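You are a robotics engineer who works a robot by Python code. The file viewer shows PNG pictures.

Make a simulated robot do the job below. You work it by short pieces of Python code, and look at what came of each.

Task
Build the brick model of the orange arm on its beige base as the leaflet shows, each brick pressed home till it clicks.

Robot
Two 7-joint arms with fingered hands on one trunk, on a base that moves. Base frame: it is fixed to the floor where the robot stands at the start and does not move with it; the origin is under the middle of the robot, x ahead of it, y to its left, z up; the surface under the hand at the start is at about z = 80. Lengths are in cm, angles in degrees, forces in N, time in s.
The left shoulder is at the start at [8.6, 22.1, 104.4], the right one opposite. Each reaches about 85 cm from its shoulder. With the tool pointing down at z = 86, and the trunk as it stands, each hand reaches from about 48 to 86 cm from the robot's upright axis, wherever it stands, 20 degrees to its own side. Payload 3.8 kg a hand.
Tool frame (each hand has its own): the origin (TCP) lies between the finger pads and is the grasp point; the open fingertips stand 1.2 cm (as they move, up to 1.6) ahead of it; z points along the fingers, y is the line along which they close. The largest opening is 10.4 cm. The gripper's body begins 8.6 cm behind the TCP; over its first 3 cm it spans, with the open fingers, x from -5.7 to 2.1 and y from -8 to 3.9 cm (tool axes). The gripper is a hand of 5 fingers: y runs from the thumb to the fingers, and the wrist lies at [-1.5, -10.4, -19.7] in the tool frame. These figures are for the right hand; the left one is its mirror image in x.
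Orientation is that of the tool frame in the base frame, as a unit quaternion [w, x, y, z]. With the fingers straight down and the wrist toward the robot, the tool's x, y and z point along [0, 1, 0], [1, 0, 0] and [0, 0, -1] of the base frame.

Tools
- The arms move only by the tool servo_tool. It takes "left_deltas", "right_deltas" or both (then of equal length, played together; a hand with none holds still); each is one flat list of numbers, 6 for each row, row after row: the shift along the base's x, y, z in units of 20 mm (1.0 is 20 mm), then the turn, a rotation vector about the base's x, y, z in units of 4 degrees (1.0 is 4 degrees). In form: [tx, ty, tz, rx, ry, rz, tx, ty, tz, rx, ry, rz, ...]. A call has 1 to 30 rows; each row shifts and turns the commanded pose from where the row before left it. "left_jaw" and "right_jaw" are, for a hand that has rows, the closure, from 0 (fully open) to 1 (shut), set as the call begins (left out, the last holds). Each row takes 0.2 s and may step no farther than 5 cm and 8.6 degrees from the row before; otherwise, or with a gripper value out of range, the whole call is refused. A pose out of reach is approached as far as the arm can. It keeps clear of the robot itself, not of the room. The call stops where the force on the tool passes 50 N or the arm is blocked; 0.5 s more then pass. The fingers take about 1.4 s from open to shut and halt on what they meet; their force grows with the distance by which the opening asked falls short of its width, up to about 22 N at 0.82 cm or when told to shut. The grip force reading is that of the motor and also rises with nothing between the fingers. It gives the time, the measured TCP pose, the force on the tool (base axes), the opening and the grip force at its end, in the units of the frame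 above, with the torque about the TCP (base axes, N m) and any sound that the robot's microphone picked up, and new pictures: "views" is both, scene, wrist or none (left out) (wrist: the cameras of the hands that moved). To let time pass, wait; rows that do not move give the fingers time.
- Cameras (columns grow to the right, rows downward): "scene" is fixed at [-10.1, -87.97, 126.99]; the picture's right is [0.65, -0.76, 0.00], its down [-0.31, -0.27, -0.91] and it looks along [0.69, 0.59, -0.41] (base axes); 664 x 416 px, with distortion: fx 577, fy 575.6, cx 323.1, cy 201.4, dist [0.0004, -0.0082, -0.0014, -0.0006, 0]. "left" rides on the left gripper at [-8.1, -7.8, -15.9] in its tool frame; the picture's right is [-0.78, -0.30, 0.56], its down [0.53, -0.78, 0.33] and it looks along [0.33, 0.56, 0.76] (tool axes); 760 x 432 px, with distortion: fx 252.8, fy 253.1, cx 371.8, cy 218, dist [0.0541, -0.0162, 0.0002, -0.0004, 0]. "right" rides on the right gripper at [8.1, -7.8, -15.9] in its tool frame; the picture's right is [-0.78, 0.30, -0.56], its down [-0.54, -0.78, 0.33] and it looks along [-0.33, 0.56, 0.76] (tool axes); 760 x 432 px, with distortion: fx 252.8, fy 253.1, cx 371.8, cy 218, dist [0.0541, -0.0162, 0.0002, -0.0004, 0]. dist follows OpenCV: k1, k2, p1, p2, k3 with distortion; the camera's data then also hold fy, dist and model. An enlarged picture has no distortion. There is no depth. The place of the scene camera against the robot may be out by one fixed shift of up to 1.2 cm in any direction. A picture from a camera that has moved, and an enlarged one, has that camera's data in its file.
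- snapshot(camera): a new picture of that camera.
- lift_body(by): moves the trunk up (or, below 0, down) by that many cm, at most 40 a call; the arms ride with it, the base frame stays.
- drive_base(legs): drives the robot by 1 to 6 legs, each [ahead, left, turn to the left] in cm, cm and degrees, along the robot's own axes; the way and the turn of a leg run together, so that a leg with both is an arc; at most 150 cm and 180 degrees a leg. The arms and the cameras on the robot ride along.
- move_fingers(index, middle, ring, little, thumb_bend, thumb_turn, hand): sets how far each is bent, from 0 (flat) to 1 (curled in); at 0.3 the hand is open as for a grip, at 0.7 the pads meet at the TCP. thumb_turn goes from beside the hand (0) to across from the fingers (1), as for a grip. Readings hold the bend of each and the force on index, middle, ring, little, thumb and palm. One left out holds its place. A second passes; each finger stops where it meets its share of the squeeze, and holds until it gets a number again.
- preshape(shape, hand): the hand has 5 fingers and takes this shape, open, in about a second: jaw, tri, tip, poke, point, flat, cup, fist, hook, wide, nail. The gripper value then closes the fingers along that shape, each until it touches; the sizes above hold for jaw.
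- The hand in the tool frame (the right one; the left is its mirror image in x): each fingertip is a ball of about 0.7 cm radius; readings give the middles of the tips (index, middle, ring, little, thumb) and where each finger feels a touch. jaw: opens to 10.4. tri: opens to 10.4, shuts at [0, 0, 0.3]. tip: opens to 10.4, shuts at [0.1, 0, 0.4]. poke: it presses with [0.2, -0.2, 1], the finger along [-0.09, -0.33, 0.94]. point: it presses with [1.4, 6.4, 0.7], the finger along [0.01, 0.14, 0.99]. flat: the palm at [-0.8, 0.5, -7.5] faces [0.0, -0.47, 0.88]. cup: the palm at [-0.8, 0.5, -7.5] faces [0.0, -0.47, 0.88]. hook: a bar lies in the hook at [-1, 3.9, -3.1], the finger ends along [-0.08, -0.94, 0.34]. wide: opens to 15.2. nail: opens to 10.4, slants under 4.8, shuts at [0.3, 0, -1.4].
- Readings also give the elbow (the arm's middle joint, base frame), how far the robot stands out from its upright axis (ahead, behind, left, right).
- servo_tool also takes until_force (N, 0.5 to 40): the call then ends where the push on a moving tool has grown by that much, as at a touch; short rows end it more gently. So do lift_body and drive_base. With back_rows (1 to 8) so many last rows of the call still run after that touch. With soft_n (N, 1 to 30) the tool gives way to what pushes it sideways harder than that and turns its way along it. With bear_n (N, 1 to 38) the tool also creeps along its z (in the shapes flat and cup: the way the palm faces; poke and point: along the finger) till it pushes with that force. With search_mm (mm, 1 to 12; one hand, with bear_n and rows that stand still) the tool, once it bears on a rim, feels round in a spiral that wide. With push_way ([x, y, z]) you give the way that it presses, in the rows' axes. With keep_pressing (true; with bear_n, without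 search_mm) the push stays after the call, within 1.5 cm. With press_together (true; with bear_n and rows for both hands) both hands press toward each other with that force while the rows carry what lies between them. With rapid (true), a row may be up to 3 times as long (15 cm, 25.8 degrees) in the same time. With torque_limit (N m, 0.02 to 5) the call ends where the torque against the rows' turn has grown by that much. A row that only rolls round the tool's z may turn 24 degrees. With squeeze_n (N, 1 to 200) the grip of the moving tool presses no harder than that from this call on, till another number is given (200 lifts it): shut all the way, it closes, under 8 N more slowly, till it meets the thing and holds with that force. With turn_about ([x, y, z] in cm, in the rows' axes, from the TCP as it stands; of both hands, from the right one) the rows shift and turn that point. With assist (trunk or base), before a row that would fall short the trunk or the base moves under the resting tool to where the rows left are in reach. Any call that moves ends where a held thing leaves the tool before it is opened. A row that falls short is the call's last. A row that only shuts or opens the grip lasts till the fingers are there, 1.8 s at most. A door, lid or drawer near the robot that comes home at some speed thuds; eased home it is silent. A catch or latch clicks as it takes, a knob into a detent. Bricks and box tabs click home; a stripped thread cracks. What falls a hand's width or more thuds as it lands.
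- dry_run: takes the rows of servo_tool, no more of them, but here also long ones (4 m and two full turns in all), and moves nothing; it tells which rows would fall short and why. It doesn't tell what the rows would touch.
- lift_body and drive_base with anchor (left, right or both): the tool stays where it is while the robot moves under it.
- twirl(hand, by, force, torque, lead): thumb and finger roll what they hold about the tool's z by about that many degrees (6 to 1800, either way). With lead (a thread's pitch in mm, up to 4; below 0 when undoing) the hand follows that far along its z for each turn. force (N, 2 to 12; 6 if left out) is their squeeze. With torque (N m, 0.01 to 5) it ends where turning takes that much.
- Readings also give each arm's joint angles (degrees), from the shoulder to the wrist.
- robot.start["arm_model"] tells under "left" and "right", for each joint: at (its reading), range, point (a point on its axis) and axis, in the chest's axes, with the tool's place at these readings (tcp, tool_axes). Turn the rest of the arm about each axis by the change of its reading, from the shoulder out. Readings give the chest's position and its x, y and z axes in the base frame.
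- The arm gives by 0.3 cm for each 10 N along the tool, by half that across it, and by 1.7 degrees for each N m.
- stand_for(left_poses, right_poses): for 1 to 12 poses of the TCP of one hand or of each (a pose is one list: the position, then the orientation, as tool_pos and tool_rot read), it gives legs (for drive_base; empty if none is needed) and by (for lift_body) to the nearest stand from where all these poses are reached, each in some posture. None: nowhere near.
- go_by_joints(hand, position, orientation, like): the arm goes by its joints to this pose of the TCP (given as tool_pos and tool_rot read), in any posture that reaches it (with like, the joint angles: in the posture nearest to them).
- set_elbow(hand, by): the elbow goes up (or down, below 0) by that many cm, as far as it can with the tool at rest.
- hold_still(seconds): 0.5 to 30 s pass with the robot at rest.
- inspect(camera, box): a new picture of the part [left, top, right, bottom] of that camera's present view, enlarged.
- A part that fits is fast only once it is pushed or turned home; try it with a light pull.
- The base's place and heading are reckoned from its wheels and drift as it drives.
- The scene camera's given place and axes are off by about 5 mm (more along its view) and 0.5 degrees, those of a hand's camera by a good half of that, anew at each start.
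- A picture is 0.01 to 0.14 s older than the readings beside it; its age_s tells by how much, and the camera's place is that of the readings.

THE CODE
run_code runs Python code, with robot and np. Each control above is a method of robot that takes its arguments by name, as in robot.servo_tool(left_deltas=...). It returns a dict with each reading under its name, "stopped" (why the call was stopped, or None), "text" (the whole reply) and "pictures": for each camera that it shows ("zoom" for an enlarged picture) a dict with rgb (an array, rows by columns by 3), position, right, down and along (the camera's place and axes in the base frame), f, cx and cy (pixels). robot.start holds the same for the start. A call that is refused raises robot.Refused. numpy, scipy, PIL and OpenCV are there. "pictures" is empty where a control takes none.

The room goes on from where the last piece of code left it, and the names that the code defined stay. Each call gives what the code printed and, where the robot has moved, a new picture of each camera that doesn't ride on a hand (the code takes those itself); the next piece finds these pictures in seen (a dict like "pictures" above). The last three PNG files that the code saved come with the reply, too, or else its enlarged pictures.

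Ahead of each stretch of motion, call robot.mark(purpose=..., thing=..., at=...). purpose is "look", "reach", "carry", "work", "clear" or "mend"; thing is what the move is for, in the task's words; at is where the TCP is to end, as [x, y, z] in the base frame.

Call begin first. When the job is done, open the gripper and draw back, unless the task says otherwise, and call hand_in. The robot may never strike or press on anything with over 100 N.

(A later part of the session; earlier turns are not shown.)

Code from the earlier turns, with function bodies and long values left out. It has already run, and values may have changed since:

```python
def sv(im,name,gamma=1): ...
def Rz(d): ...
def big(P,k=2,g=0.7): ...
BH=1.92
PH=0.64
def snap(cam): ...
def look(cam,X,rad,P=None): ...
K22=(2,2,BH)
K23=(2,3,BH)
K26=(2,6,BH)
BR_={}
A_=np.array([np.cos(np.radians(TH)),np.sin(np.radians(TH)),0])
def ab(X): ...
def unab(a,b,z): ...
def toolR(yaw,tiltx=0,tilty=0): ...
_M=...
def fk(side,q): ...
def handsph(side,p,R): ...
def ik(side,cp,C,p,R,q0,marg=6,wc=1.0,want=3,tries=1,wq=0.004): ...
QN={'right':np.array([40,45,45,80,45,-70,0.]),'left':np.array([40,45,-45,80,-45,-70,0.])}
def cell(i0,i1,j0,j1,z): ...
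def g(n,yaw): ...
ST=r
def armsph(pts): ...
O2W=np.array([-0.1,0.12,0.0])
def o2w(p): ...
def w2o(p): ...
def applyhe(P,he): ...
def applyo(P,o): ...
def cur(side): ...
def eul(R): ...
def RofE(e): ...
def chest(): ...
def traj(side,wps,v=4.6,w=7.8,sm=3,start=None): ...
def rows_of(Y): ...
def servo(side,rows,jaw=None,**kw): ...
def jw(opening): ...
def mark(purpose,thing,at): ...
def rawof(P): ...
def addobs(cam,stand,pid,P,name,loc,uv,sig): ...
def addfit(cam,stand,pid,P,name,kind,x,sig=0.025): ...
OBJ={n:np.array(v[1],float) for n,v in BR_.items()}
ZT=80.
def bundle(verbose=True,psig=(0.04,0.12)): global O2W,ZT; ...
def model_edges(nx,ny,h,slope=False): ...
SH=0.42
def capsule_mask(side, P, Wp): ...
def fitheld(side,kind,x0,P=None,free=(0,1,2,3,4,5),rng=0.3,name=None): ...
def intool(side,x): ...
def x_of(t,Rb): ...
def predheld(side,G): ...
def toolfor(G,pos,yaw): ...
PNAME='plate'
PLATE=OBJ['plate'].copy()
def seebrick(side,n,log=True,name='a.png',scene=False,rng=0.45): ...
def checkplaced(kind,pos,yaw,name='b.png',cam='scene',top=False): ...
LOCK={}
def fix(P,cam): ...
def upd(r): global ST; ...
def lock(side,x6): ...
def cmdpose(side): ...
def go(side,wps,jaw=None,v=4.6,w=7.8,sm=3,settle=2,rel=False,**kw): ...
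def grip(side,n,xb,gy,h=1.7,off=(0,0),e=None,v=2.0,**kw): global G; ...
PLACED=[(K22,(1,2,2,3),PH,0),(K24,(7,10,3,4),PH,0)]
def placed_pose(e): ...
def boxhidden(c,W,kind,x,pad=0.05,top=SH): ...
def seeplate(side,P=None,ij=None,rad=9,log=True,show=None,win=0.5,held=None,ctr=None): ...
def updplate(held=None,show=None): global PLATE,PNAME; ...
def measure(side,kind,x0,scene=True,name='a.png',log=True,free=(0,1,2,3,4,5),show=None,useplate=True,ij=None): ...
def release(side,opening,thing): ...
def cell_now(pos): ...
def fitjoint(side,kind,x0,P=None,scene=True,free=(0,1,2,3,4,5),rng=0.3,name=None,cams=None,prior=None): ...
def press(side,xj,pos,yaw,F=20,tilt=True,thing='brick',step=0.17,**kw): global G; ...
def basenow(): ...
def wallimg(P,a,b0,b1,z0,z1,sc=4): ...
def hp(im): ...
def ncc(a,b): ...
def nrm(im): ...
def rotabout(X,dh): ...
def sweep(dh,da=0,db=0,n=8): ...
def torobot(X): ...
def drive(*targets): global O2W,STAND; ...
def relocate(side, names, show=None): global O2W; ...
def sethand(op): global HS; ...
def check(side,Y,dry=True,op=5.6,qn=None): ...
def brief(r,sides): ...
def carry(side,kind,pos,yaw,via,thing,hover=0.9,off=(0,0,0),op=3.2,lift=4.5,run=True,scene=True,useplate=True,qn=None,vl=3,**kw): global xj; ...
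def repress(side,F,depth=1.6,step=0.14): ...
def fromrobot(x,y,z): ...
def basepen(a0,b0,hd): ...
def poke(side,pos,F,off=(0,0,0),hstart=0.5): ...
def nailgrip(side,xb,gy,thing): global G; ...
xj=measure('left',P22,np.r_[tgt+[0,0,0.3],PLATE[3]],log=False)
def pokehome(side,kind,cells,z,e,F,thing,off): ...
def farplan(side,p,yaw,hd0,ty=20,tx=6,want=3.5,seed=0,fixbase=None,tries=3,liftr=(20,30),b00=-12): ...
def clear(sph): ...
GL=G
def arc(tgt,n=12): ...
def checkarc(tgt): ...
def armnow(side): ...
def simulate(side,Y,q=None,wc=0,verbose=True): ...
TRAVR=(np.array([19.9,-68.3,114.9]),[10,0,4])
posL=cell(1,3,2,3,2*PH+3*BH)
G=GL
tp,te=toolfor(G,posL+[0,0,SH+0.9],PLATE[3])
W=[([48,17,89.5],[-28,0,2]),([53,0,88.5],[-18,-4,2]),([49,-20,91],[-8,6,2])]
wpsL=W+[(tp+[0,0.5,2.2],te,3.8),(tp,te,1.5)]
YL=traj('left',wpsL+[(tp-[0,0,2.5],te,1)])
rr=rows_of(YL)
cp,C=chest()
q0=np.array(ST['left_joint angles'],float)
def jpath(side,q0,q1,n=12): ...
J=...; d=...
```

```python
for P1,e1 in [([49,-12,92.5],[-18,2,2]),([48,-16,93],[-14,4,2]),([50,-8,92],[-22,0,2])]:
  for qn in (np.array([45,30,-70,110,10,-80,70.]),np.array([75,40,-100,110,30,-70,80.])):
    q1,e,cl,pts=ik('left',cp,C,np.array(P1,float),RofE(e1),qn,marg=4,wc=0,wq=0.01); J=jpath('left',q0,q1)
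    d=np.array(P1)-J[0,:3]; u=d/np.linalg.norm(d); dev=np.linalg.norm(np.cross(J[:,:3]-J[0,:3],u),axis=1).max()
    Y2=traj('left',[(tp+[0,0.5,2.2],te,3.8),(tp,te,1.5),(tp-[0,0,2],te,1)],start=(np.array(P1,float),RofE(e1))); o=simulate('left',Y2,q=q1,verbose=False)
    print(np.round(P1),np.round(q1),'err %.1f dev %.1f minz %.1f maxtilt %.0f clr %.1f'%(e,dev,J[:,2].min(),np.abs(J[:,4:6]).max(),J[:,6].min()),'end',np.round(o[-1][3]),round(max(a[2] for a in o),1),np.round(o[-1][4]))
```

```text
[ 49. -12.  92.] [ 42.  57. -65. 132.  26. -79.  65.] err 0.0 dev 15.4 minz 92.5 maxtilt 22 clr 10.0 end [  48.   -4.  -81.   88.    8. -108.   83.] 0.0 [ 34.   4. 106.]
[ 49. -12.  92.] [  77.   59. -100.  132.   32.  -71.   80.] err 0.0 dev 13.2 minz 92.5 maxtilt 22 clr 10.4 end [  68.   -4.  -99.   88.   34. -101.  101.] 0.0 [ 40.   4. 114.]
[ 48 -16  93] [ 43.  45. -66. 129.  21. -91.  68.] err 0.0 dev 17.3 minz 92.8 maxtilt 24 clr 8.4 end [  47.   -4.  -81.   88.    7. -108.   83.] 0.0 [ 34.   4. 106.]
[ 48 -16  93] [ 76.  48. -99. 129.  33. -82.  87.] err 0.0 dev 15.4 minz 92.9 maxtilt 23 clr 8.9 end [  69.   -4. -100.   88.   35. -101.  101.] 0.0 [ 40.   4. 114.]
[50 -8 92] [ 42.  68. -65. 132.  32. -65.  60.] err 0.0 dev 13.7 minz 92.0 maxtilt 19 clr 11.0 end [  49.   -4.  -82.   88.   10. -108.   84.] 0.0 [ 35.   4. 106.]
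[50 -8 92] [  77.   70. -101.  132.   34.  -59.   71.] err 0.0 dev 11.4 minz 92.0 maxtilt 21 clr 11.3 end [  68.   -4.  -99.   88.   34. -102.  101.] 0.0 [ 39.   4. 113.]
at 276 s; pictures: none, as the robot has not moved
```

```python
def w2o(p):
    o=o2w([0,0,0]); return Rz(-O2W[2])@(np.array(p,float)-o)
from scipy.spatial.transform import Rotation as _Ro
def quat_o(e):
    q=_Ro.from_matrix(Rz(-O2W[2])@RofE(e)).as_quat(); return [float(q[3]),float(q[0]),float(q[1]),float(q[2])]
print(w2o(cur('right')[0]),ST['right_tool_pos'],quat_o(eul(cur('right')[1])),ST['right_tool_rot'])
def release2(side,opening,thing,rise=(0,0.15,0.3,0.4,0.5)):
    p,R=cur(side); mark('clear',thing,p+[0,0,4]); d=cmdpose(side)[0]-p; print('cmd-meas',d)
    if d[2]<-0.45: servo(side,[[0,0,-d[2]/2/2,0,0,0]]*2)
    return servo(side,[[0,0,z/2,0,0,0] for z in rise],jaw=jw(opening))
r=release2('right',5.0,'grey 2x2 brick')
p,R=cur('right'); e0=eul(R)
mark('reach','orange 2x3 brick behind the leaflet',TRAVR[0])
wpsR=[(p+[0,0,2.5],e0,3),(p+[-4,-9,13],[60,0,2]),TRAVR]
r=go('right',wpsR,settle=0); print(r['right_joint angles'])
updplate(); checkplaced(K22,cell(9,10,2,3,2*PH+3*BH),PLATE[3])
```

```text
[ 41.2  -48.23  88.45] [41.2, -48.23, 88.45] [0.0009998545317476024, 0.010998399849224348, 0.9998545317476764, 0.012998108912719743] [0.001, 0.011, 1.0, 0.013]
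cmd-meas [-0.09 -0.08 -1.55]
right t277.2 p [ 41.24 -47.98  88.44] e [88.82  0.36 -1.14] F [0.7, -0.4, 1.5] T [0.01, 0.04, 0.0] w 2.66 gf 22.7 ff [10.0, 10.6, 0.0, 0.0, 20.1, 0.0]
right t279.5 p [ 41.18 -48.01  89.6 ] e [88.82  0.36 -1.03] F [0.1, 1.4, -0.3] T [0.01, -0.05, -0.03] w 5.0 gf 0.0 ff [0.0, 0.1, 0.0, 0.1, 0.1, 0.0]
cmd-meas [-0.04  0.03  0.27]
right t282.6 p [ 20.17 -68.23 114.94] e [10.32  0.19  3.89] F [-0.1, 0.1, 1.4] T [0.0, 0.0, 0.0] w 5.0 gf 0.0 ff [0.0, 0.0, 0.1, 0.0, 0.1, 0.0]
[72.4, 136.7, -64.9, 123.5, 127.8, -64.0, -37.7]
plate scene 28 / 30 0.15 [ 41.46 -41.67  79.95  -1.05   0.    -0.01]
plate moved [-0.08  0.1   0.   -0.58]
plate scene 28 / 30 0.16 [ 41.46 -41.67  79.95  -1.05  -0.01  -0.01]
placed dz -0.01 score 0.82
at 283 s; pictures: scene, b.png
```

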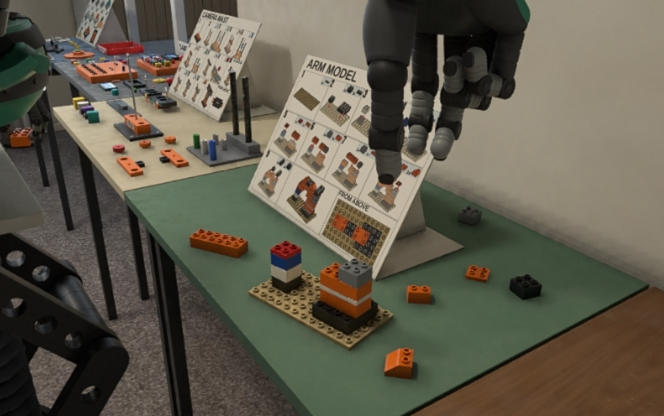

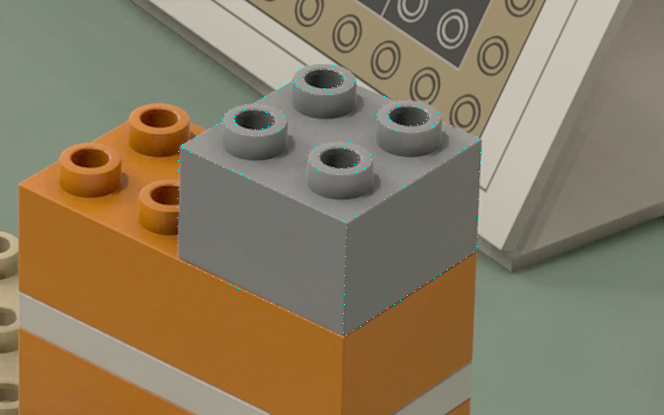

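```python
G=GL
posL=cell(1,3,2,3,2*PH+3*BH)
tp,te=toolfor(G,posL+[0,0,SH+0.9],PLATE[3])
mark('carry','orange 2x3 brick',tp-[0,0,SH+0.9])
r=upd(robot.go_by_joints(hand='left',position=w2o([49,-12,92.5]).tolist(),orientation=quat_o([-18,2,2]),like=[77,59,-100,132,32,-71,80])); brief(r,['left']); print(r['left_joint angles'])
if not r['stopped']:
    r=carry('left',K23,posL,PLATE[3],lambda tp,te:[],'orange 2x3 brick',lift=0)
```

```text
left t288.5 p [ 48.98 -12.17  92.47] e [-17.79   2.08   1.89] F [-0.2, 0.1, -0.8] T [-0.01, 0.01, -0.02] w 2.19 gf 21.1 ff [10.1, 9.7, 0.1, 0.1, 19.9, 0.0]
[75.0, 59.9, -98.3, 132.3, 31.9, -71.7, 79.5]
hover [ 41.5  -35.88  89.96] [-3.4  11.36  1.45]
rows 11 hand clr 12.0 at row 11 sph 5; arm clr 27.6 at 6; ikerr 0.0; q_end [  51.   -3.  -82.   91.   12. -111.   84.] elbow [ 36.   4. 107.]
every row is in reach
left t291.4 p [ 41.43 -36.1   90.02] e [-3.51 11.24  1.58] F [0.8, -0.4, 0.3] T [0.04, 0.01, 0.0] w 2.18 gf 22.0 ff [10.4, 11.1, 0.0, 0.0, 21.4, 0.1]
[65.5, -2.8, -94.9, 90.0, 30.5, -104.7, 97.3] cmd-meas [ 0.18  0.2  -0.08]
plate scene 27 / 30 0.19 [ 41.43 -41.7   79.98  -1.07  -0.02  -0.02]
plate moved [-0.03 -0.03  0.   -0.02]
plate scene 28 / 30 0.2 [ 41.42 -41.71  79.99  -1.07  -0.02  -0.  ]
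plate left 32 / 33 0.19 [ 41.6  -41.45  79.93  -0.98  -0.05  -0.17]
held [ 41.37 -36.57  88.36  -2.25  -1.69   1.12] [0.77 0.76]
pred [ 41.49 -36.29  88.36  -1.15  -0.11   0.13] target [ 41.57 -36.07  86.98] -1.0654422540722372
at 291 s; pictures: scene, a.png
```

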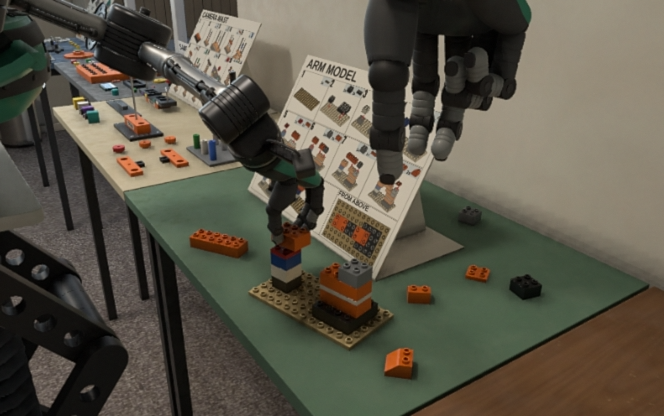

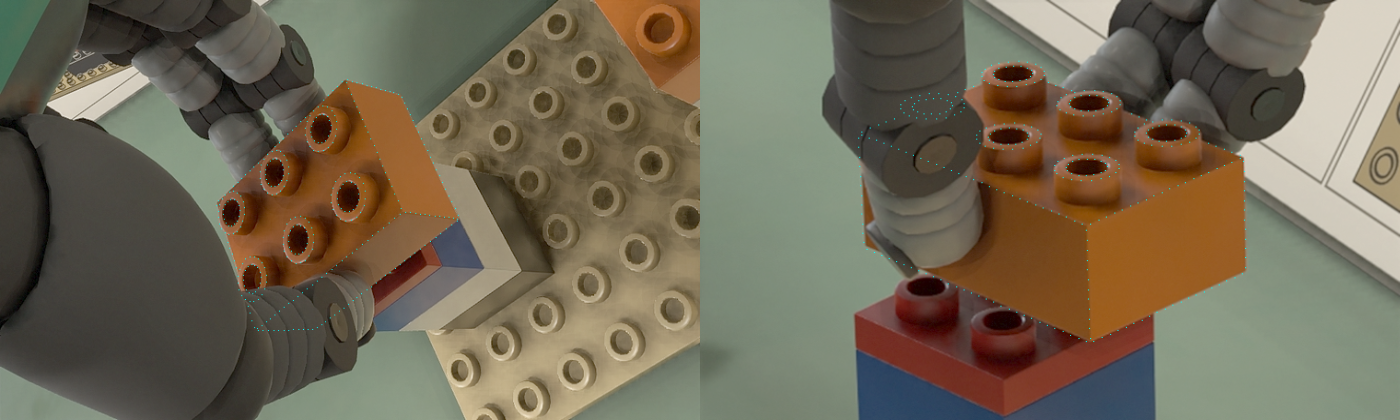

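```python
posL=cell(1,3,2,3,2*PH+3*BH)
r=press('left',xj,posL,PLATE[3],F=28,thing='orange 2x3 brick')
Z=look('scene',posL+[0,0,0.3],4); sv(Z['rgb'],'a.png')
```

```text
corr [ 0.13  0.42 -1.36] [ 1.22  1.76 -1.01] cmd-meas [ 0.18  0.2  -0.08]
left t295.4 p [ 41.85 -35.9   88.42] e [-1.97 12.76 -0.18] F [-0.6, 0.5, 4.2] T [-0.02, 0.04, 0.05] w 2.41 gf 21.8 ff [10.5, 11.6, 0.1, 0.0, 22.4, 0.1]
  >> ['heard: click', "stopped in row 16 (left hand): the force on the tool changed by as much as was asked; the commanded pose now lies on the row's line, as far along as the tool go"]
pred [ 41.86 -36.32  86.74  -0.75  -0.27  -0.73] target [ 41.54 -36.1   86.98] CLICK
at 295 s; pictures: scene, a.png
```

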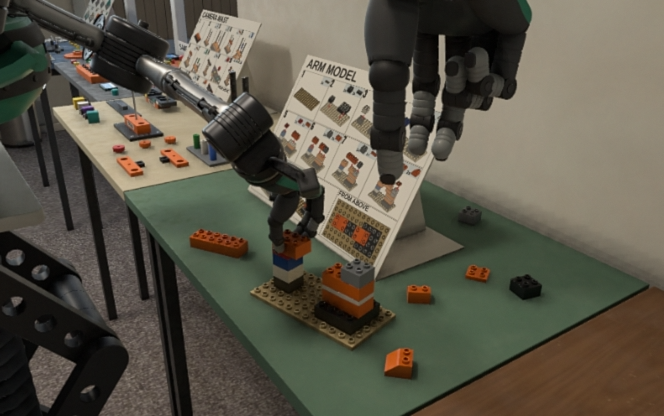

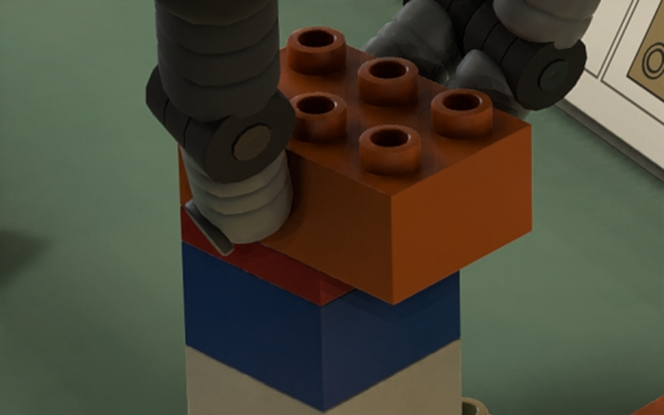

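```python
PLACED.append((K23,(1,3,2,3),2*PH+3*BH,0))
print(BR_['or6']); cp,C=chest(); q0=np.array(ST['left_joint angles'],float)
p6=cell(2,7,2,3,2*PH+4*BH)
for ty in (0,5,10):
  for tx in (0,4,-4):
    q1,e1,cl,pts=ik('left',cp,C,p6+[0,0,1.7],toolR(-1,tiltx=tx,tilty=ty),q0,marg=1,wc=0,wq=0.01)
    q2,e2,cl,pts=ik('left',cp,C,p6+[0,0,5.5],toolR(-1,tiltx=tx,tilty=ty),q0,marg=1,wc=0,wq=0.01)
    q3,e3,cl,pts=ik('left',cp,C,BR_['or6'][1][:3]+[0,0,1.7],toolR(16,tiltx=tx,tilty=ty),q0,marg=1,wc=0,wq=0.01)
    print(ty,tx,np.round(q1),round(e1,1),np.round(q2),round(e2,1),np.round(q3),round(e3,1))
```

```text
[(2, 6, 1.92), array([ 43.15, -17.87,  79.94,  16.08])]
0 0 [  61.   -4.  -91.   89.   23. -100.  102.] 0.0 [  64.   -4.  -87.   92.   25. -104.  100.] 0.0 [ 52.  32. -97. 114.  14. -98. 119.] 0.0
0 4 [ 61.  -4. -88.  88.  26. -99. 100.] 0.0 [  63.   -4.  -85.   91.   28. -103.   98.] 0.0 [ 52.  33. -95. 114.  18. -96. 116.] 0.0
0 -4 [  61.   -5.  -93.   89.   20. -101.  104.] 0.0 [  64.   -5.  -90.   93.   22. -105.  102.] 0.0 [  53.   30. -100.  114.   10. -101.  121.] 0.0
5 0 [  62.   -7.  -91.   84.   25. -103.   99.] 0.0 [  65.   -7.  -88.   88.   27. -107.   97.] 0.0 [  53.   29.  -97.  111.   17. -102.  116.] 0.0
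5 4 [  62.   -7.  -89.   84.   28. -102.   97.] 0.0 [  64.   -7.  -86.   87.   30. -106.   96.] 0.0 [ 53.  30. -95. 111.  21. -99. 113.] 0.0
5 -4 [  62.   -8.  -93.   85.   22. -104.  101.] 0.0 [  65.   -8.  -90.   88.   24. -108.   99.] 0.0 [  53.   27. -100.  111.   14. -104.  118.] 0.0
10 0 [  63.  -11.  -92.   79.   26. -105.   96.] 0.0 [  66.  -11.  -89.   83.   28. -109.   95.] 0.0 [  54.   26.  -97.  108.   20. -105.  113.] 0.0
10 4 [  63.  -10.  -89.   79.   29. -104.   94.] 0.0 [  66.  -10.  -86.   82.   31. -108.   93.] 0.0 [  54.   27.  -95.  108.   23. -103.  111.] 0.0
10 -4 [  63.  -12.  -94.   80.   23. -106.   98.] 0.0 [  66.  -11.  -91.   84.   25. -110.   97.] 0.0 [  54.   24.  -99.  108.   17. -108.  115.] 0.0
at 295 s; pictures: none, as the robot has not moved
```

```python
xb=BR_['or6'][1]; p,R=cur('left'); e0=eul(R)
wps=[(p+[0,0,4.0],e0,3),(np.r_[xb[:2]+[-0.3,-6],ZT+10.5],[10,3,0]),(np.r_[xb[:2],ZT+4.2],[xb[3],0,0],3)]
if check('left',traj('left',wps),op=5):
    r=release2('left',5.0,'orange 2x3 brick')
    mark('reach','orange 2x6 brick',np.r_[xb[:2],ZT+1.7])
    r=go('left',wps,settle=2); print(r['left_joint angles'])
    xb=seebrick('left','or6')
    updplate(); checkplaced(K23,cell(1,3,2,3,2*PH+3*BH),PLATE[3])
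```

```text
rows 9 hand clr 10.4 at row 0 sph 5; arm clr 28.2 at 2; ikerr 0.0; q_end [  36.   32.  -79.  118.    4. -103.  104.] elbow [ 28.  22. 105.]
every row is in reach
cmd-meas [-0.05  0.06 -0.16]
left t298.3 p [ 41.83 -35.81  89.64] e [-2.11 12.67  0.08] F [-0.4, -0.6, 0.8] T [0.02, -0.01, -0.01] w 4.96 gf 0.1 ff [0.0, 0.0, 0.0, 0.0, 0.1, 0.0]
left t300.5 p [ 43.13 -17.76  84.05] e [16.19  0.07 -0.09] F [-0.1, 0.1, -0.1] T [-0.03, -0.02, 0.04] w 4.96 gf 0.1 ff [0.1, 0.1, 0.0, 0.1, 0.1, 0.1]
[51.7, 33.1, -94.2, 118.1, 14.6, -101.6, 116.6]
or6 left [ 43.1  -17.68  79.94  16.27] [-0.05  0.19  0.    0.18] 0.71
plate scene 29 / 30 0.17 [ 41.59 -41.93  79.97  -0.78  -0.02   0.01]
plate moved [ 0.16 -0.23  0.    0.28]
plate scene 27 / 30 0.15 [ 41.62 -41.9   79.94  -0.78  -0.01  -0.01]
placed dz 0.00 score 0.85
at 301 s; pictures: scene, a.png, b.png
```

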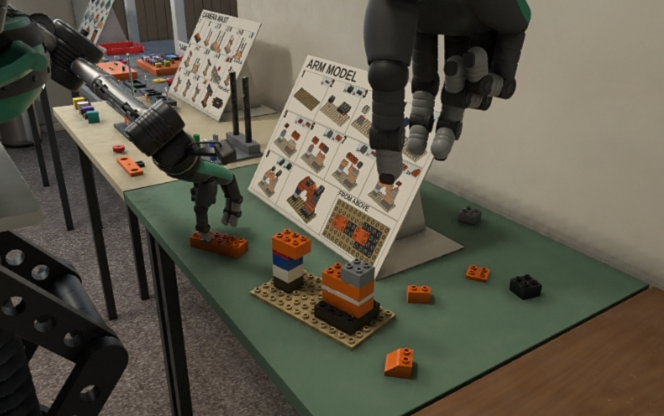

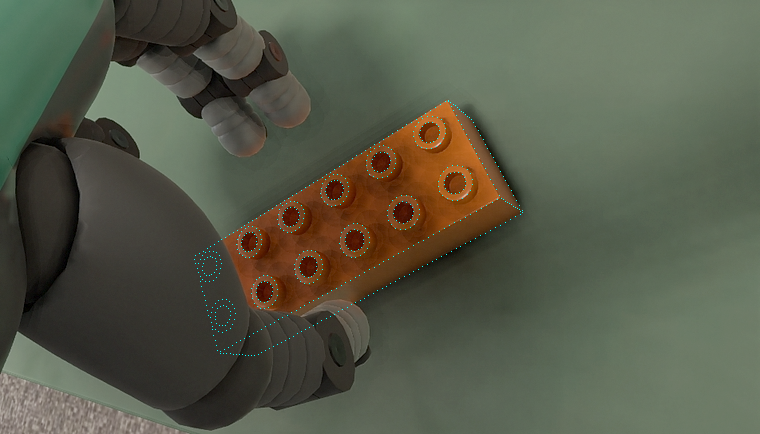

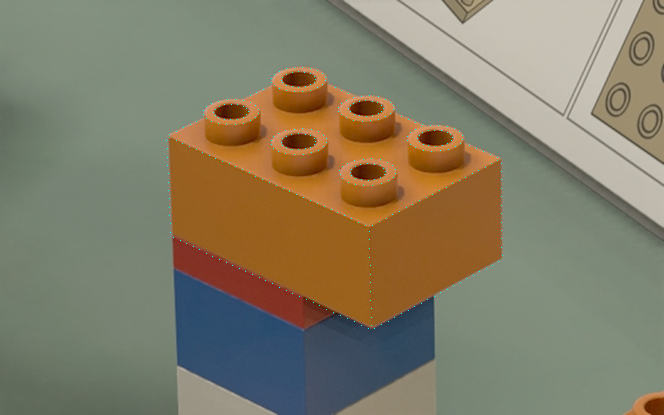

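```python
r=grip('left','or6',xb,xb[3],h=1.7)
xh,s=fitjoint('left',K26,np.r_[xb,0,0],scene=False,name='a.png'); print(xh,s)
GL=intool('left',xh)
p,R=cur('left')
mark('carry','orange 2x6 brick',cell(2,7,2,3,2*PH+4*BH)+[0,0,1.7])
r=go('left',[(p+[0,0,4],eul(R),3),(p+[0,-3,11.5],[8,0,0])],settle=0)
print(basenow()); checkarc((18,-20,80))
```

```text
left t302.0 p [ 43.17 -17.76  81.53] e [16.19  0.07 -0.09] F [0.1, 0.1, 0.2] T [0.02, -0.01, -0.01] w 4.96 gf 0.0 ff [0.0, 0.0, 0.0, 0.0, 0.1, 0.0]
left t303.5 p [ 43.18 -17.73  81.54] e [16.19  0.07 -0.09] F [-0.4, 0.4, 0.1] T [0.01, -0.02, -0.02] w 2.85 gf 22.2 ff [5.2, 6.0, 0.0, 0.1, 11.3, 0.0]
[[-0.88, 1.84, 0.39], [0.85, 1.94, 0.41], [2.51, -0.68, -5.68], [3.58, -0.77, -6.3], [-0.03, -2.35, 0.17]] [[-0.87, 1.37, 0.49], [0.93, 1.41, 0.4], None, None, [-0.03, -1.71, 0.28]]
G [ 0.07 -0.06  1.6 ]
[ 43.15 -17.75  79.9   17.01  -0.08   0.35] [0.67]
left t305.1 p [ 43.16 -20.89  93.22] e [ 7.95  0.16 -0.01] F [-0.6, 0.1, -1.2] T [-0.01, -0.03, 0.04] w 2.41 gf 22.5 ff [10.4, 10.9, 0.0, 0.1, 21.3, 0.1]
[ 12.53 -13.78   2.09]
trunk gap [10.4  8.6  7.   5.6  4.3  3.3  2.4  1.8  1.5  1.4  1.5  1.9  2.5]
legs 36.7 47.6
left clr 15.8 end [21. 17. 93.]
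right clr 8.8 end [ 67.  -2. 114.]
at 305 s; pictures: scene, a.png
```

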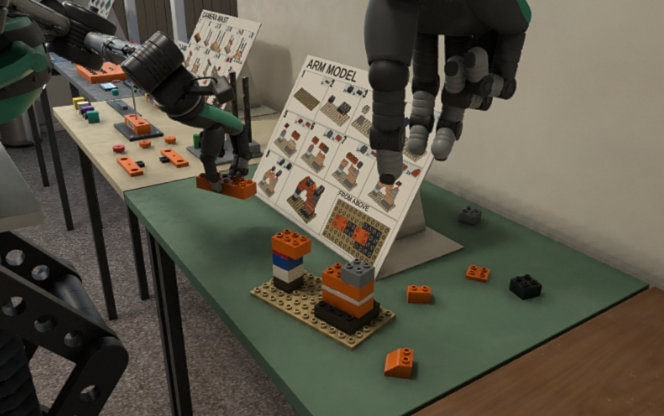

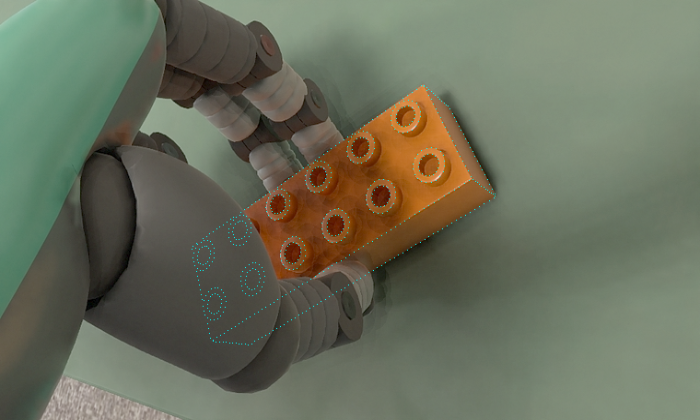

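```python
xb=BR_['or3B'][1]; print(xb,ab(xb[:3]),ab(BR_['or4B'][1][:3]),BR_['or4B'][1])
sethand(5.0)
gy=xb[3]+180; R=toolR(gy); pg=xb[:3]+[0,0,1.7]-R[:,0]*0.6
print(ab(pg))
for st in [(18,-20,80,20),(17.5,-20,80,20),(17.5,-18,83,20),(18.5,-20,85,20),(17,-20,75,20),(17.5,-23,80,20),(17.5,-16,80,20)]:
    x,t=farplan('right',pg,gy,st[2],ty=8,tx=5,fixbase=st,tries=1); print(t)
```

```text
[ 82.32 -27.04  79.94 -86.19] [86.54 -4.36 79.94] [ 87.96 -12.59  79.94] [ 81.52 -35.35  79.94 -68.73]
[87.11 -4.16 81.64]
err 0.0/0.1 arm 2.7 hand 3.2(19) base [ 18. -20.  80.  20.] tilt y2 x5 q [  -8.   85.  -36.   54.  158.  -51. -100.] elbow [ 69. -25. 122.] wrist [ 92. -12. 102.]
err 0.0/0.0 arm 2.5 hand 3.7(19) base [ 17.5 -20.   80.   20. ] tilt y0 x5 q [ -10.   85.  -33.   54.  158.  -50. -101.] elbow [ 68. -25. 122.] wrist [ 92. -12. 102.]
err 0.0/0.0 arm 2.6 hand 3.5(19) base [ 17.5 -18.   83.   20. ] tilt y1 x5 q [ -57.   81.   13.   55.  158.  -52. -103.] elbow [ 68. -24. 122.] wrist [ 92. -12. 102.]
err 0.0/0.1 arm 3.0 hand 2.6(19) base [ 18.5 -20.   85.   20. ] tilt y4 x5 q [ -55.   81.   12.   54.  158.  -53. -100.] elbow [ 69. -24. 122.] wrist [ 93. -11. 102.]
err 0.1/0.1 arm 2.0 hand 3.5(20) base [ 17. -20.  75.  20.] tilt y-1 x5 q [  49.   81.  -92.   50.  158.  -50. -100.] elbow [ 68. -25. 121.] wrist [ 91. -12. 102.]
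err 0.1/0.0 arm 2.2 hand 3.4(20) base [ 17.5 -23.   80.   20. ] tilt y-1 x5 q [ 23.  84. -66.  53. 158. -48. -99.] elbow [ 69. -26. 122.] wrist [ 91. -12. 102.]
err 0.0/0.0 arm 2.5 hand 3.0(19) base [ 17.5 -16.   80.   20. ] tilt y3 x5 q [ -39.   83.   -4.   53.  158.  -54. -103.] elbow [ 68. -23. 122.] wrist [ 92. -12. 102.]
at 305 s; pictures: none, as the robot has not moved
```

```python
mark('reach','orange 2x3 brick behind the leaflet',pg)
r=drive((17.8,-20,80)); print(r['stopped']); print([l for l in r['text'].split('\n') if 'heard' in l or 'bump' in l])
Pr=snap('right'); sv(Pr['rgb'],'a.png')
armnow('right'); print(ab(cur('right')[0]),eul(cur('right')[1]))
```

```text
legs [[-0.1 -8.8 77.9]] base [ 17.08 -20.2   79.39]
left t308.7 p [22.91  9.7  93.11] e [85.39  0.11  0.  ] F [0.3, 0.2, -1.0] T [-0.02, 0.01, 0.0] w 2.36 gf 22.2 ff [9.4, 11.3, 0.1, 0.1, 20.9, 0.0]
right t308.7 p [ 64.19 -23.1  115.07] e [87.8   0.26  4.13] F [-0.9, 0.1, 0.7] T [-0.01, -0.01, 0.01] w 5.0 gf 0.1 ff [0.1, 0.0, 0.0, 0.0, 0.0, 0.0]
None
[]
q [71.2, 136.8, -64.8, 123.5, 128.3, -63.3, -38.4] elbow [ 57.4 -43.6 134.4] wrist [ 71.5 -13.8 135.3] arm clr 24.8(0) hand clr 10.3(2) fkerr 0.21
[ 68.01  -5.35 115.07] [87.8   0.26  4.13]
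at 309 s; pictures: scene, a.png
```

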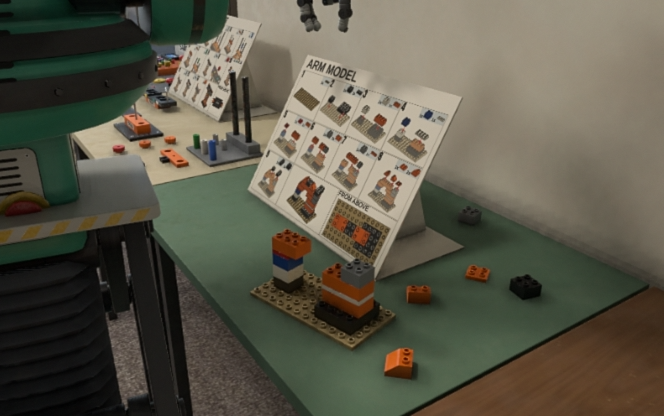

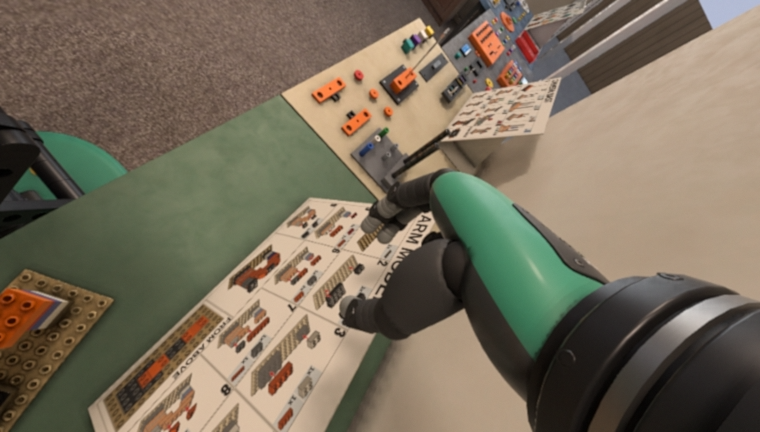

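```python
Z1=robot.inspect(camera='scene',box=[255,135,365,205])['pictures']['zoom']; sv(big(Z1,2),'a.png')
Z2=robot.inspect(camera='scene',box=[310,150,430,228])['pictures']['zoom']; sv(big(Z2,2),'b.png')
Z3=robot.inspect(camera='scene',box=[275,175,405,265])['pictures']['zoom']; sv(big(Z3,2),'c.png')
LOCK.clear(); updplate()
try:
    x6=seeplate('right',log=True,win=0.7); bundle(); PLATE[:]=OBJ[PNAME]
    for n in BR_:
        if n in OBJ: BR_[n][1]=OBJ[n].copy()
except Exception as e: print('err',e)
print(PLATE,basenow())
```

```text
plate scene 28 / 30 0.2 [ 41.59 -41.94  79.98  -0.79  -0.02  -0.  ]
plate moved [-0.   -0.01  0.   -0.01]
plate right 19 / 21 0.13 [ 41.56 -41.62  80.03  -0.22   0.09   0.19]
left [-0.03  0.16 -0.07 -0.07 -0.11  0.05] sd [0.06 0.04 0.08 0.06 0.07 0.06]
right [ 0.19  0.05 -0.   -0.11 -0.03 -0.23] sd [0.06 0.04 0.08 0.05 0.05 0.05]
scene [-0.64 -0.42  0.64  0.04 -0.16 -0.12] sd [0.1  0.09 0.06 0.01 0.07 0.03]
ZT 80.03 sd 0.10 O2W [ 0.15  0.01 -0.51] rms 0.33 max 1.10 [] plate [ 40.55 -40.68  80.03  -0.89]
[ 41.63 -41.89  80.03  -0.76] [ 17.27 -20.15  78.79]
at 309 s; pictures: a.png, b.png, c.png
```

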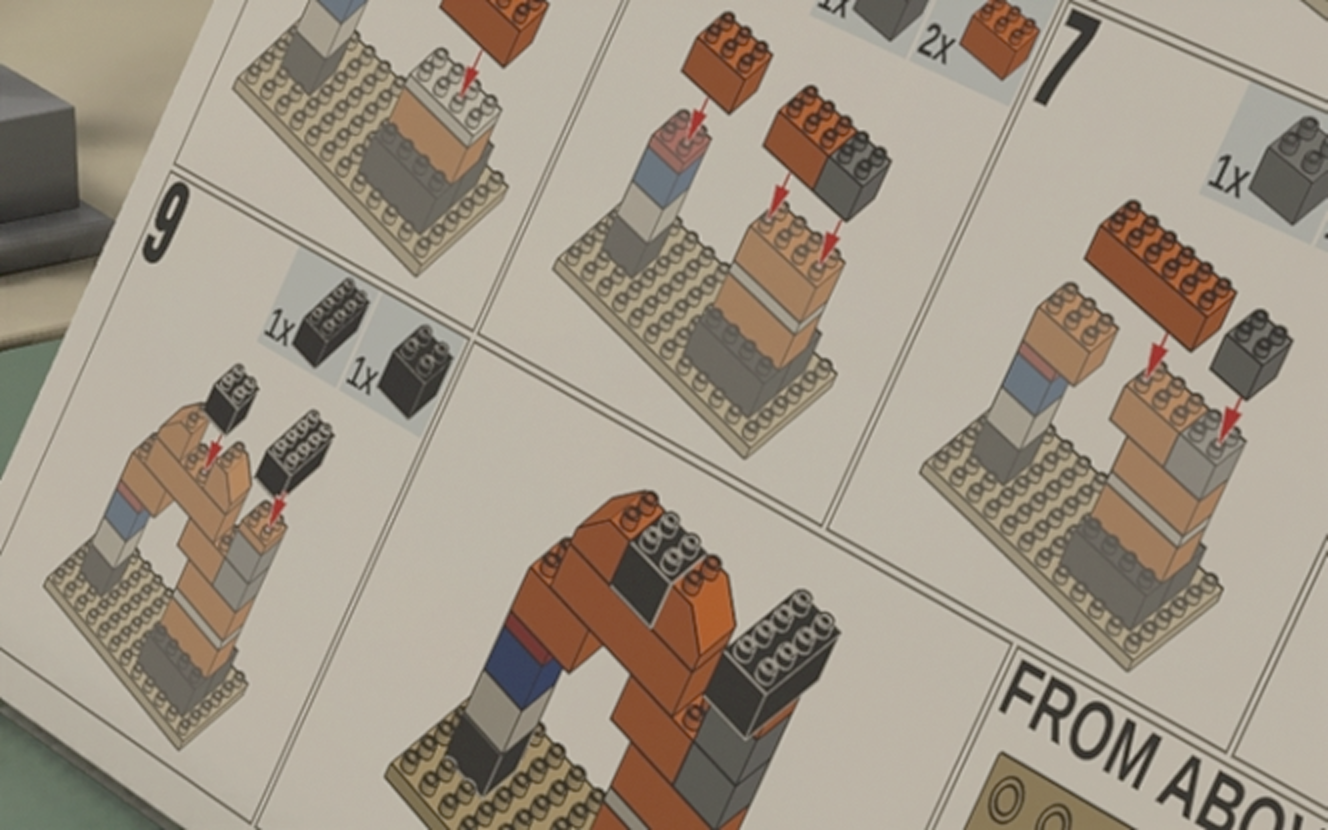

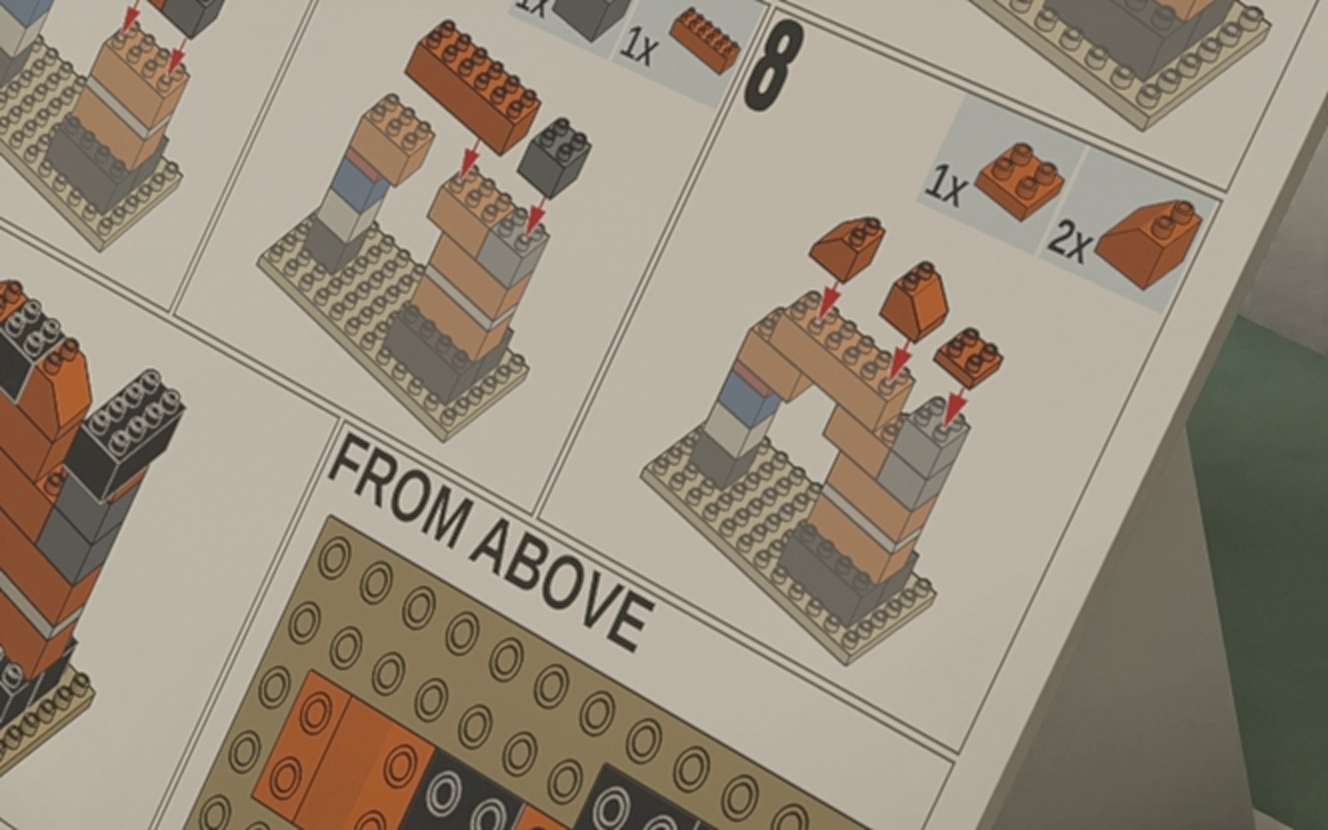

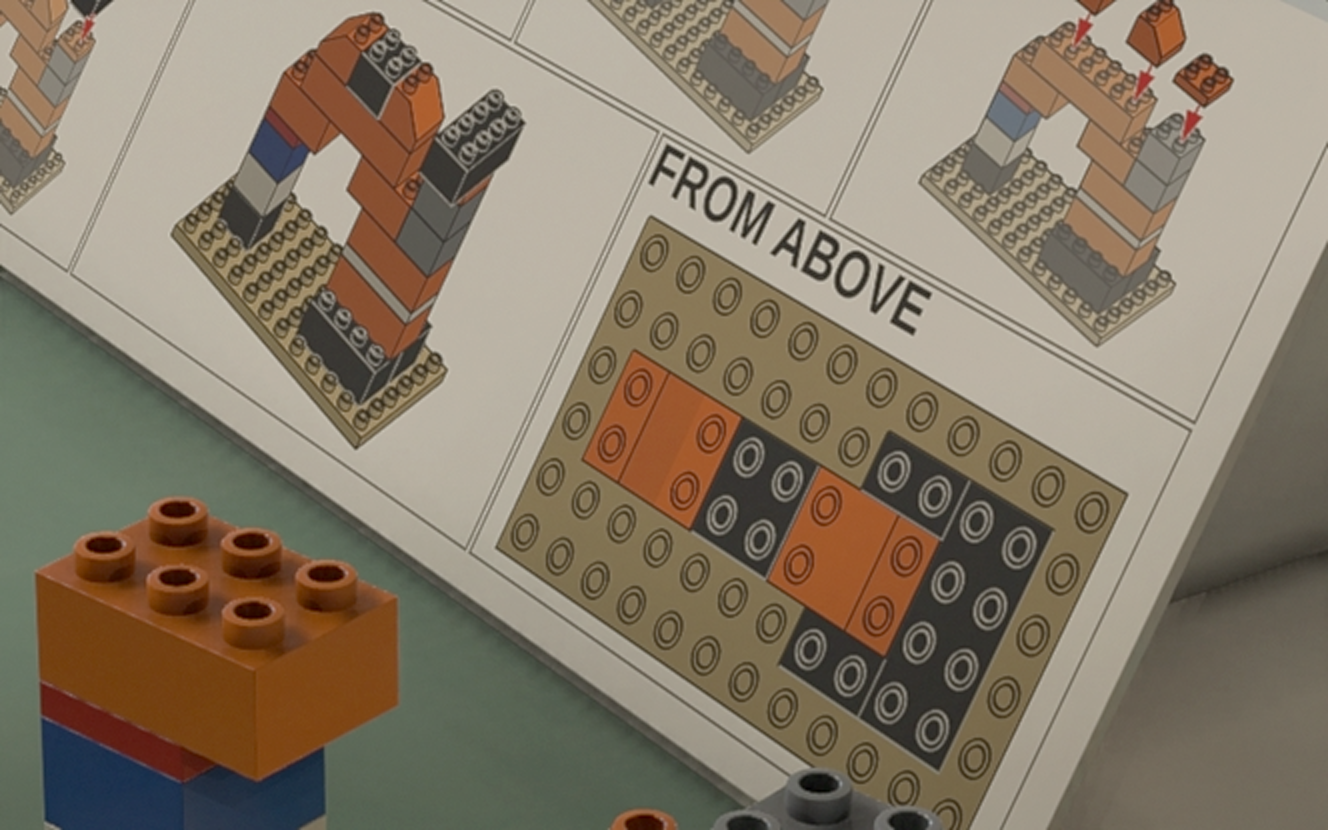

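```python
xb=BR_['or3B'][1]; gy=xb[3]+180
for ty,tx in [(0,5),(2,5),(0,8),(3,8),(-2,5)]:
    e=np.array([gy,ty,tx]); pg=xb[:3]+[0,0,1.7]-toolR(gy)[:,0]*0.6
    wps=[(unab(82,-4,114),[gy,ty,tx]),(pg+[0,0,27],e),(pg+[0,0,16],e),(pg+[0,0,3.3],e,3),(pg,e,1.5)]
    Y=traj('right',wps); print('---',ty,tx); check('right',Y,op=5); o=simulate('right',Y,verbose=False); print('arm clr',np.round([a[1] for a in o][-9:],1),'err',round(max(a[2] for a in o),2),np.round(o[-1][3]),np.round(o[-1][4]))
```

```text
--- 0 5
rows 16 hand clr 1.5 at row 11 sph 20; arm clr 2.1 at 15; ikerr 0.0; q_end [  13.   84.  -55.   52.  157.  -50. -100.] elbow [ 68. -25. 121.]
every row is in reach
arm clr [5.8 5.8 5.7 5.7 5.7 4.7 3.6 2.8 2.4] err 0.01 [  35.   85.  -81.   52.  163.  -50. -102.] [ 68. -25. 122.]
--- 2 5
rows 16 hand clr 2.1 at row 11 sph 20; arm clr 1.8 at 15; ikerr 0.0; q_end [ 10.  82. -47.  49. 152. -55. -97.] elbow [ 68. -25. 120.]
every row is in reach
arm clr [5.2 5.2 5.1 5.1 5.1 4.7 3.5 2.7 2.3] err 0.0 [  40.   83.  -86.   49.  163.  -53. -101.] [ 68. -24. 121.]
--- 0 8
rows 16 hand clr 1.3 at row 12 sph 20; arm clr 2.3 at 15; ikerr 0.0; q_end [ 12.  84. -52.  54. 150. -50. -95.] elbow [ 68. -25. 121.]
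every row is in reach
arm clr [6.1 6.1 6.1 6.  6.  4.8 3.7 3.1 2.8] err 0.0 [ 53.  85. -99.  54. 160. -48. -99.] [ 68. -24. 122.]
--- 3 8
rows 16 hand clr 2.0 at row 12 sph 20; arm clr 1.7 at 15; ikerr 0.0; q_end [  8.  80. -41.  49. 142. -56. -91.] elbow [ 68. -25. 120.]
every row is in reach
arm clr [5.2 5.2 5.1 5.1 5.1 4.9 3.7 2.9 2.6] err 0.0 [ 49.  83. -95.  49. 159. -53. -97.] [ 68. -23. 121.]
--- -2 5
rows 16 hand clr 0.9 at row 11 sph 20; arm clr 2.3 at 15; ikerr 0.0; q_end [  11.   86.  -55.   56.  160.  -47. -102.] elbow [ 68. -26. 122.]
every row is in reach
arm clr [6.4 6.4 6.4 6.3 5.9 4.6 3.5 2.8 2.5] err 0.03 [  27.   87.  -73.   56.  163.  -47. -103.] [ 68. -25. 122.]
at 309 s; pictures: scene
```

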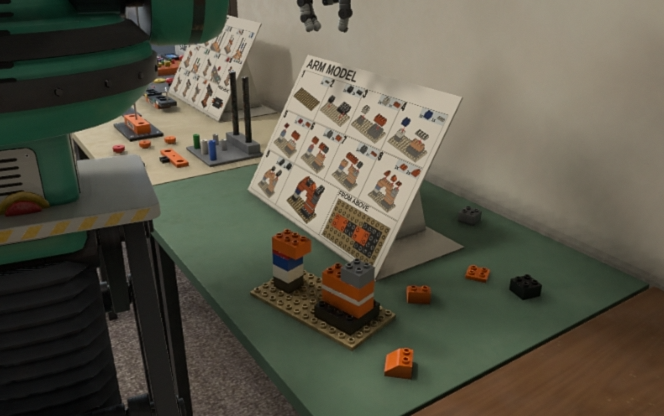

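```python
e=np.array([gy,2,6.]); pg=xb[:3]+[0,0,1.7]-toolR(gy)[:,0]*0.6
wps=[(unab(82,-4,114),e),(pg+[0,0,27],e),(pg+[0,0,16]+A_*1.0,e),(pg+[0,0,8]+A_*1.1,e,4),(pg+[0,0,3.0],e,2.5)]
Y=traj('right',wps+[(pg,e,1.5)]); ok=check('right',Y,op=5); o=simulate('right',Y,verbose=False); print('arm clr',np.round([a[1] for a in o],1))
sethand(5); print('hand clr',np.round([clear(handsph('right',y[:3],RofE(y[3:]))).min() for y in Y],1))
if ok and min(a[1] for a in o)>1.8:
    mark('reach','orange 2x3 brick behind the leaflet',pg)
    r=go('right',wps,settle=2); armnow('right'); print([l for l in r['text'].split('\n') if 'heard' in l])
    xb=seebrick('right','or3B',rng=0.9)
    sv(snap('right')['rgb'],'b.png')
```

```text
rows 16 hand clr 2.3 at row 10 sph 19; arm clr 1.8 at 15; ikerr 0.0; q_end [  7.  81. -43.  49. 148. -54. -95.] elbow [ 68. -25. 120.]
every row is in reach
arm clr [23.  20.  15.6 11.5  8.1  6.1  4.9  4.6  4.4  4.3  4.5  4.8  4.7  3.6  2.9  2.5]
hand clr [10.1  9.1  7.3  6.1  5.5  5.7  4.1  2.9  2.6  2.4  2.3  2.5  2.6  3.2  3.3  3.3  3.3]
right t312.6 p [ 82.75 -27.11  84.82] e [93.83  1.84  6.01] F [-0.6, -0.1, 0.1] T [0.01, 0.0, 0.0] w 5.0 gf 0.1 ff [0.1, 0.1, 0.0, 0.0, 0.0, 0.1]
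q [56.1, 89.0, -98.9, 56.5, 157.9, -51.9, -96.1] elbow [ 68.3 -25.6 123.8] wrist [ 91.7 -11.4 105.4] arm clr 4.6(4) hand clr 2.9(20) fkerr 0.17
[]
or3B right [ 82.56 -27.01  80.03 -86.27] [ 0.24  0.02  0.   -0.1 ] 0.76
at 313 s; pictures: scene, a.png, b.png
```

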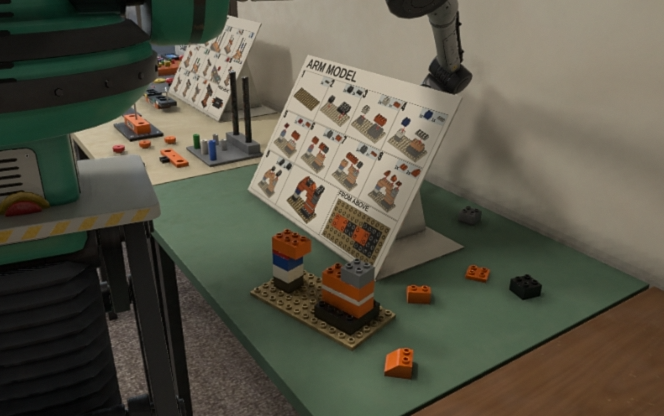

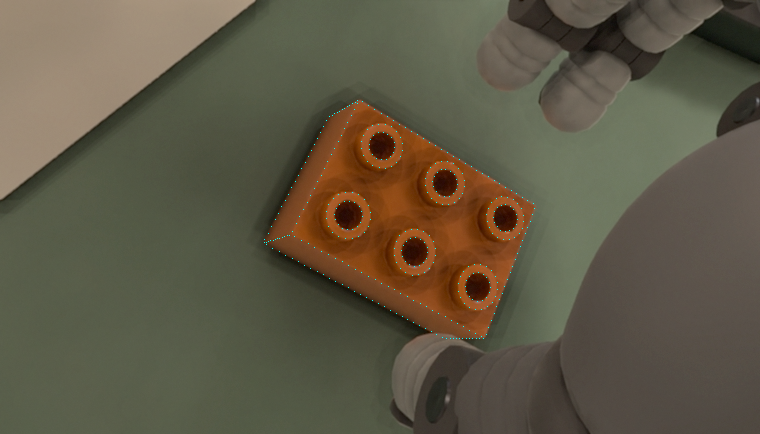

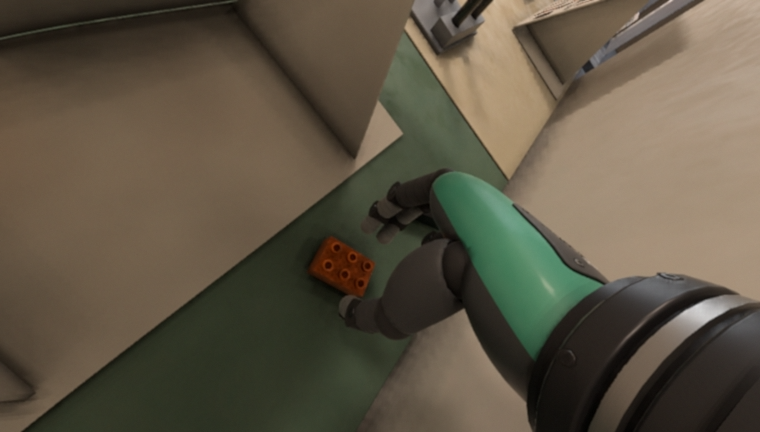

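```python
e=np.array([xb[3]+180,2,6.])
r=grip('right','or3B',xb,e[0],h=1.7,off=(-0.6,0),e=e,v=1.5); armnow('right')
x0=np.r_[xb[:3],xb[3]+180,0,0]
xh,s=fitjoint('right',K23,x0,scene=False,name='a.png'); print(xh,s)
GR=intool('right',xh); print(GR[0])
```

```text
right t314.4 p [ 83.27 -27.02  81.71] e [93.83  1.83  5.9 ] F [-0.6, -0.1, 0.1] T [0.01, 0.0, 0.02] w 5.0 gf 0.0 ff [0.0, 0.0, 0.0, 0.0, 0.0, 0.1]
right t315.7 p [ 83.28 -27.04  81.72] e [93.83  1.84  6.01] F [0.1, -0.7, 0.3] T [-0.01, 0.04, -0.01] w 2.38 gf 22.6 ff [7.1, 5.1, 0.0, 0.1, 12.2, 0.0]
[[0.87, 1.78, 0.38], [-0.82, 1.83, 0.4], [-2.53, -0.68, -5.75], [-3.65, -0.78, -6.34], [-0.02, -2.35, 0.29]] [[0.77, 1.41, 0.5], [-0.95, 1.35, 0.38], None, None, [0.04, -1.76, 0.25]]
G [0.66 0.26 1.69]
q [51.0, 82.8, -99.2, 48.1, 165.0, -52.7, -101.6] elbow [ 68.2 -23.4 121.5] wrist [ 92.2 -11.4 102.3] arm clr 2.5(5) hand clr 3.0(19) fkerr 0.14
[ 82.5  -27.27  80.05  94.84  -0.56  -0.3 ] [0.75]
[0.74 0.   1.7 ]
at 316 s; pictures: scene, a.png
```

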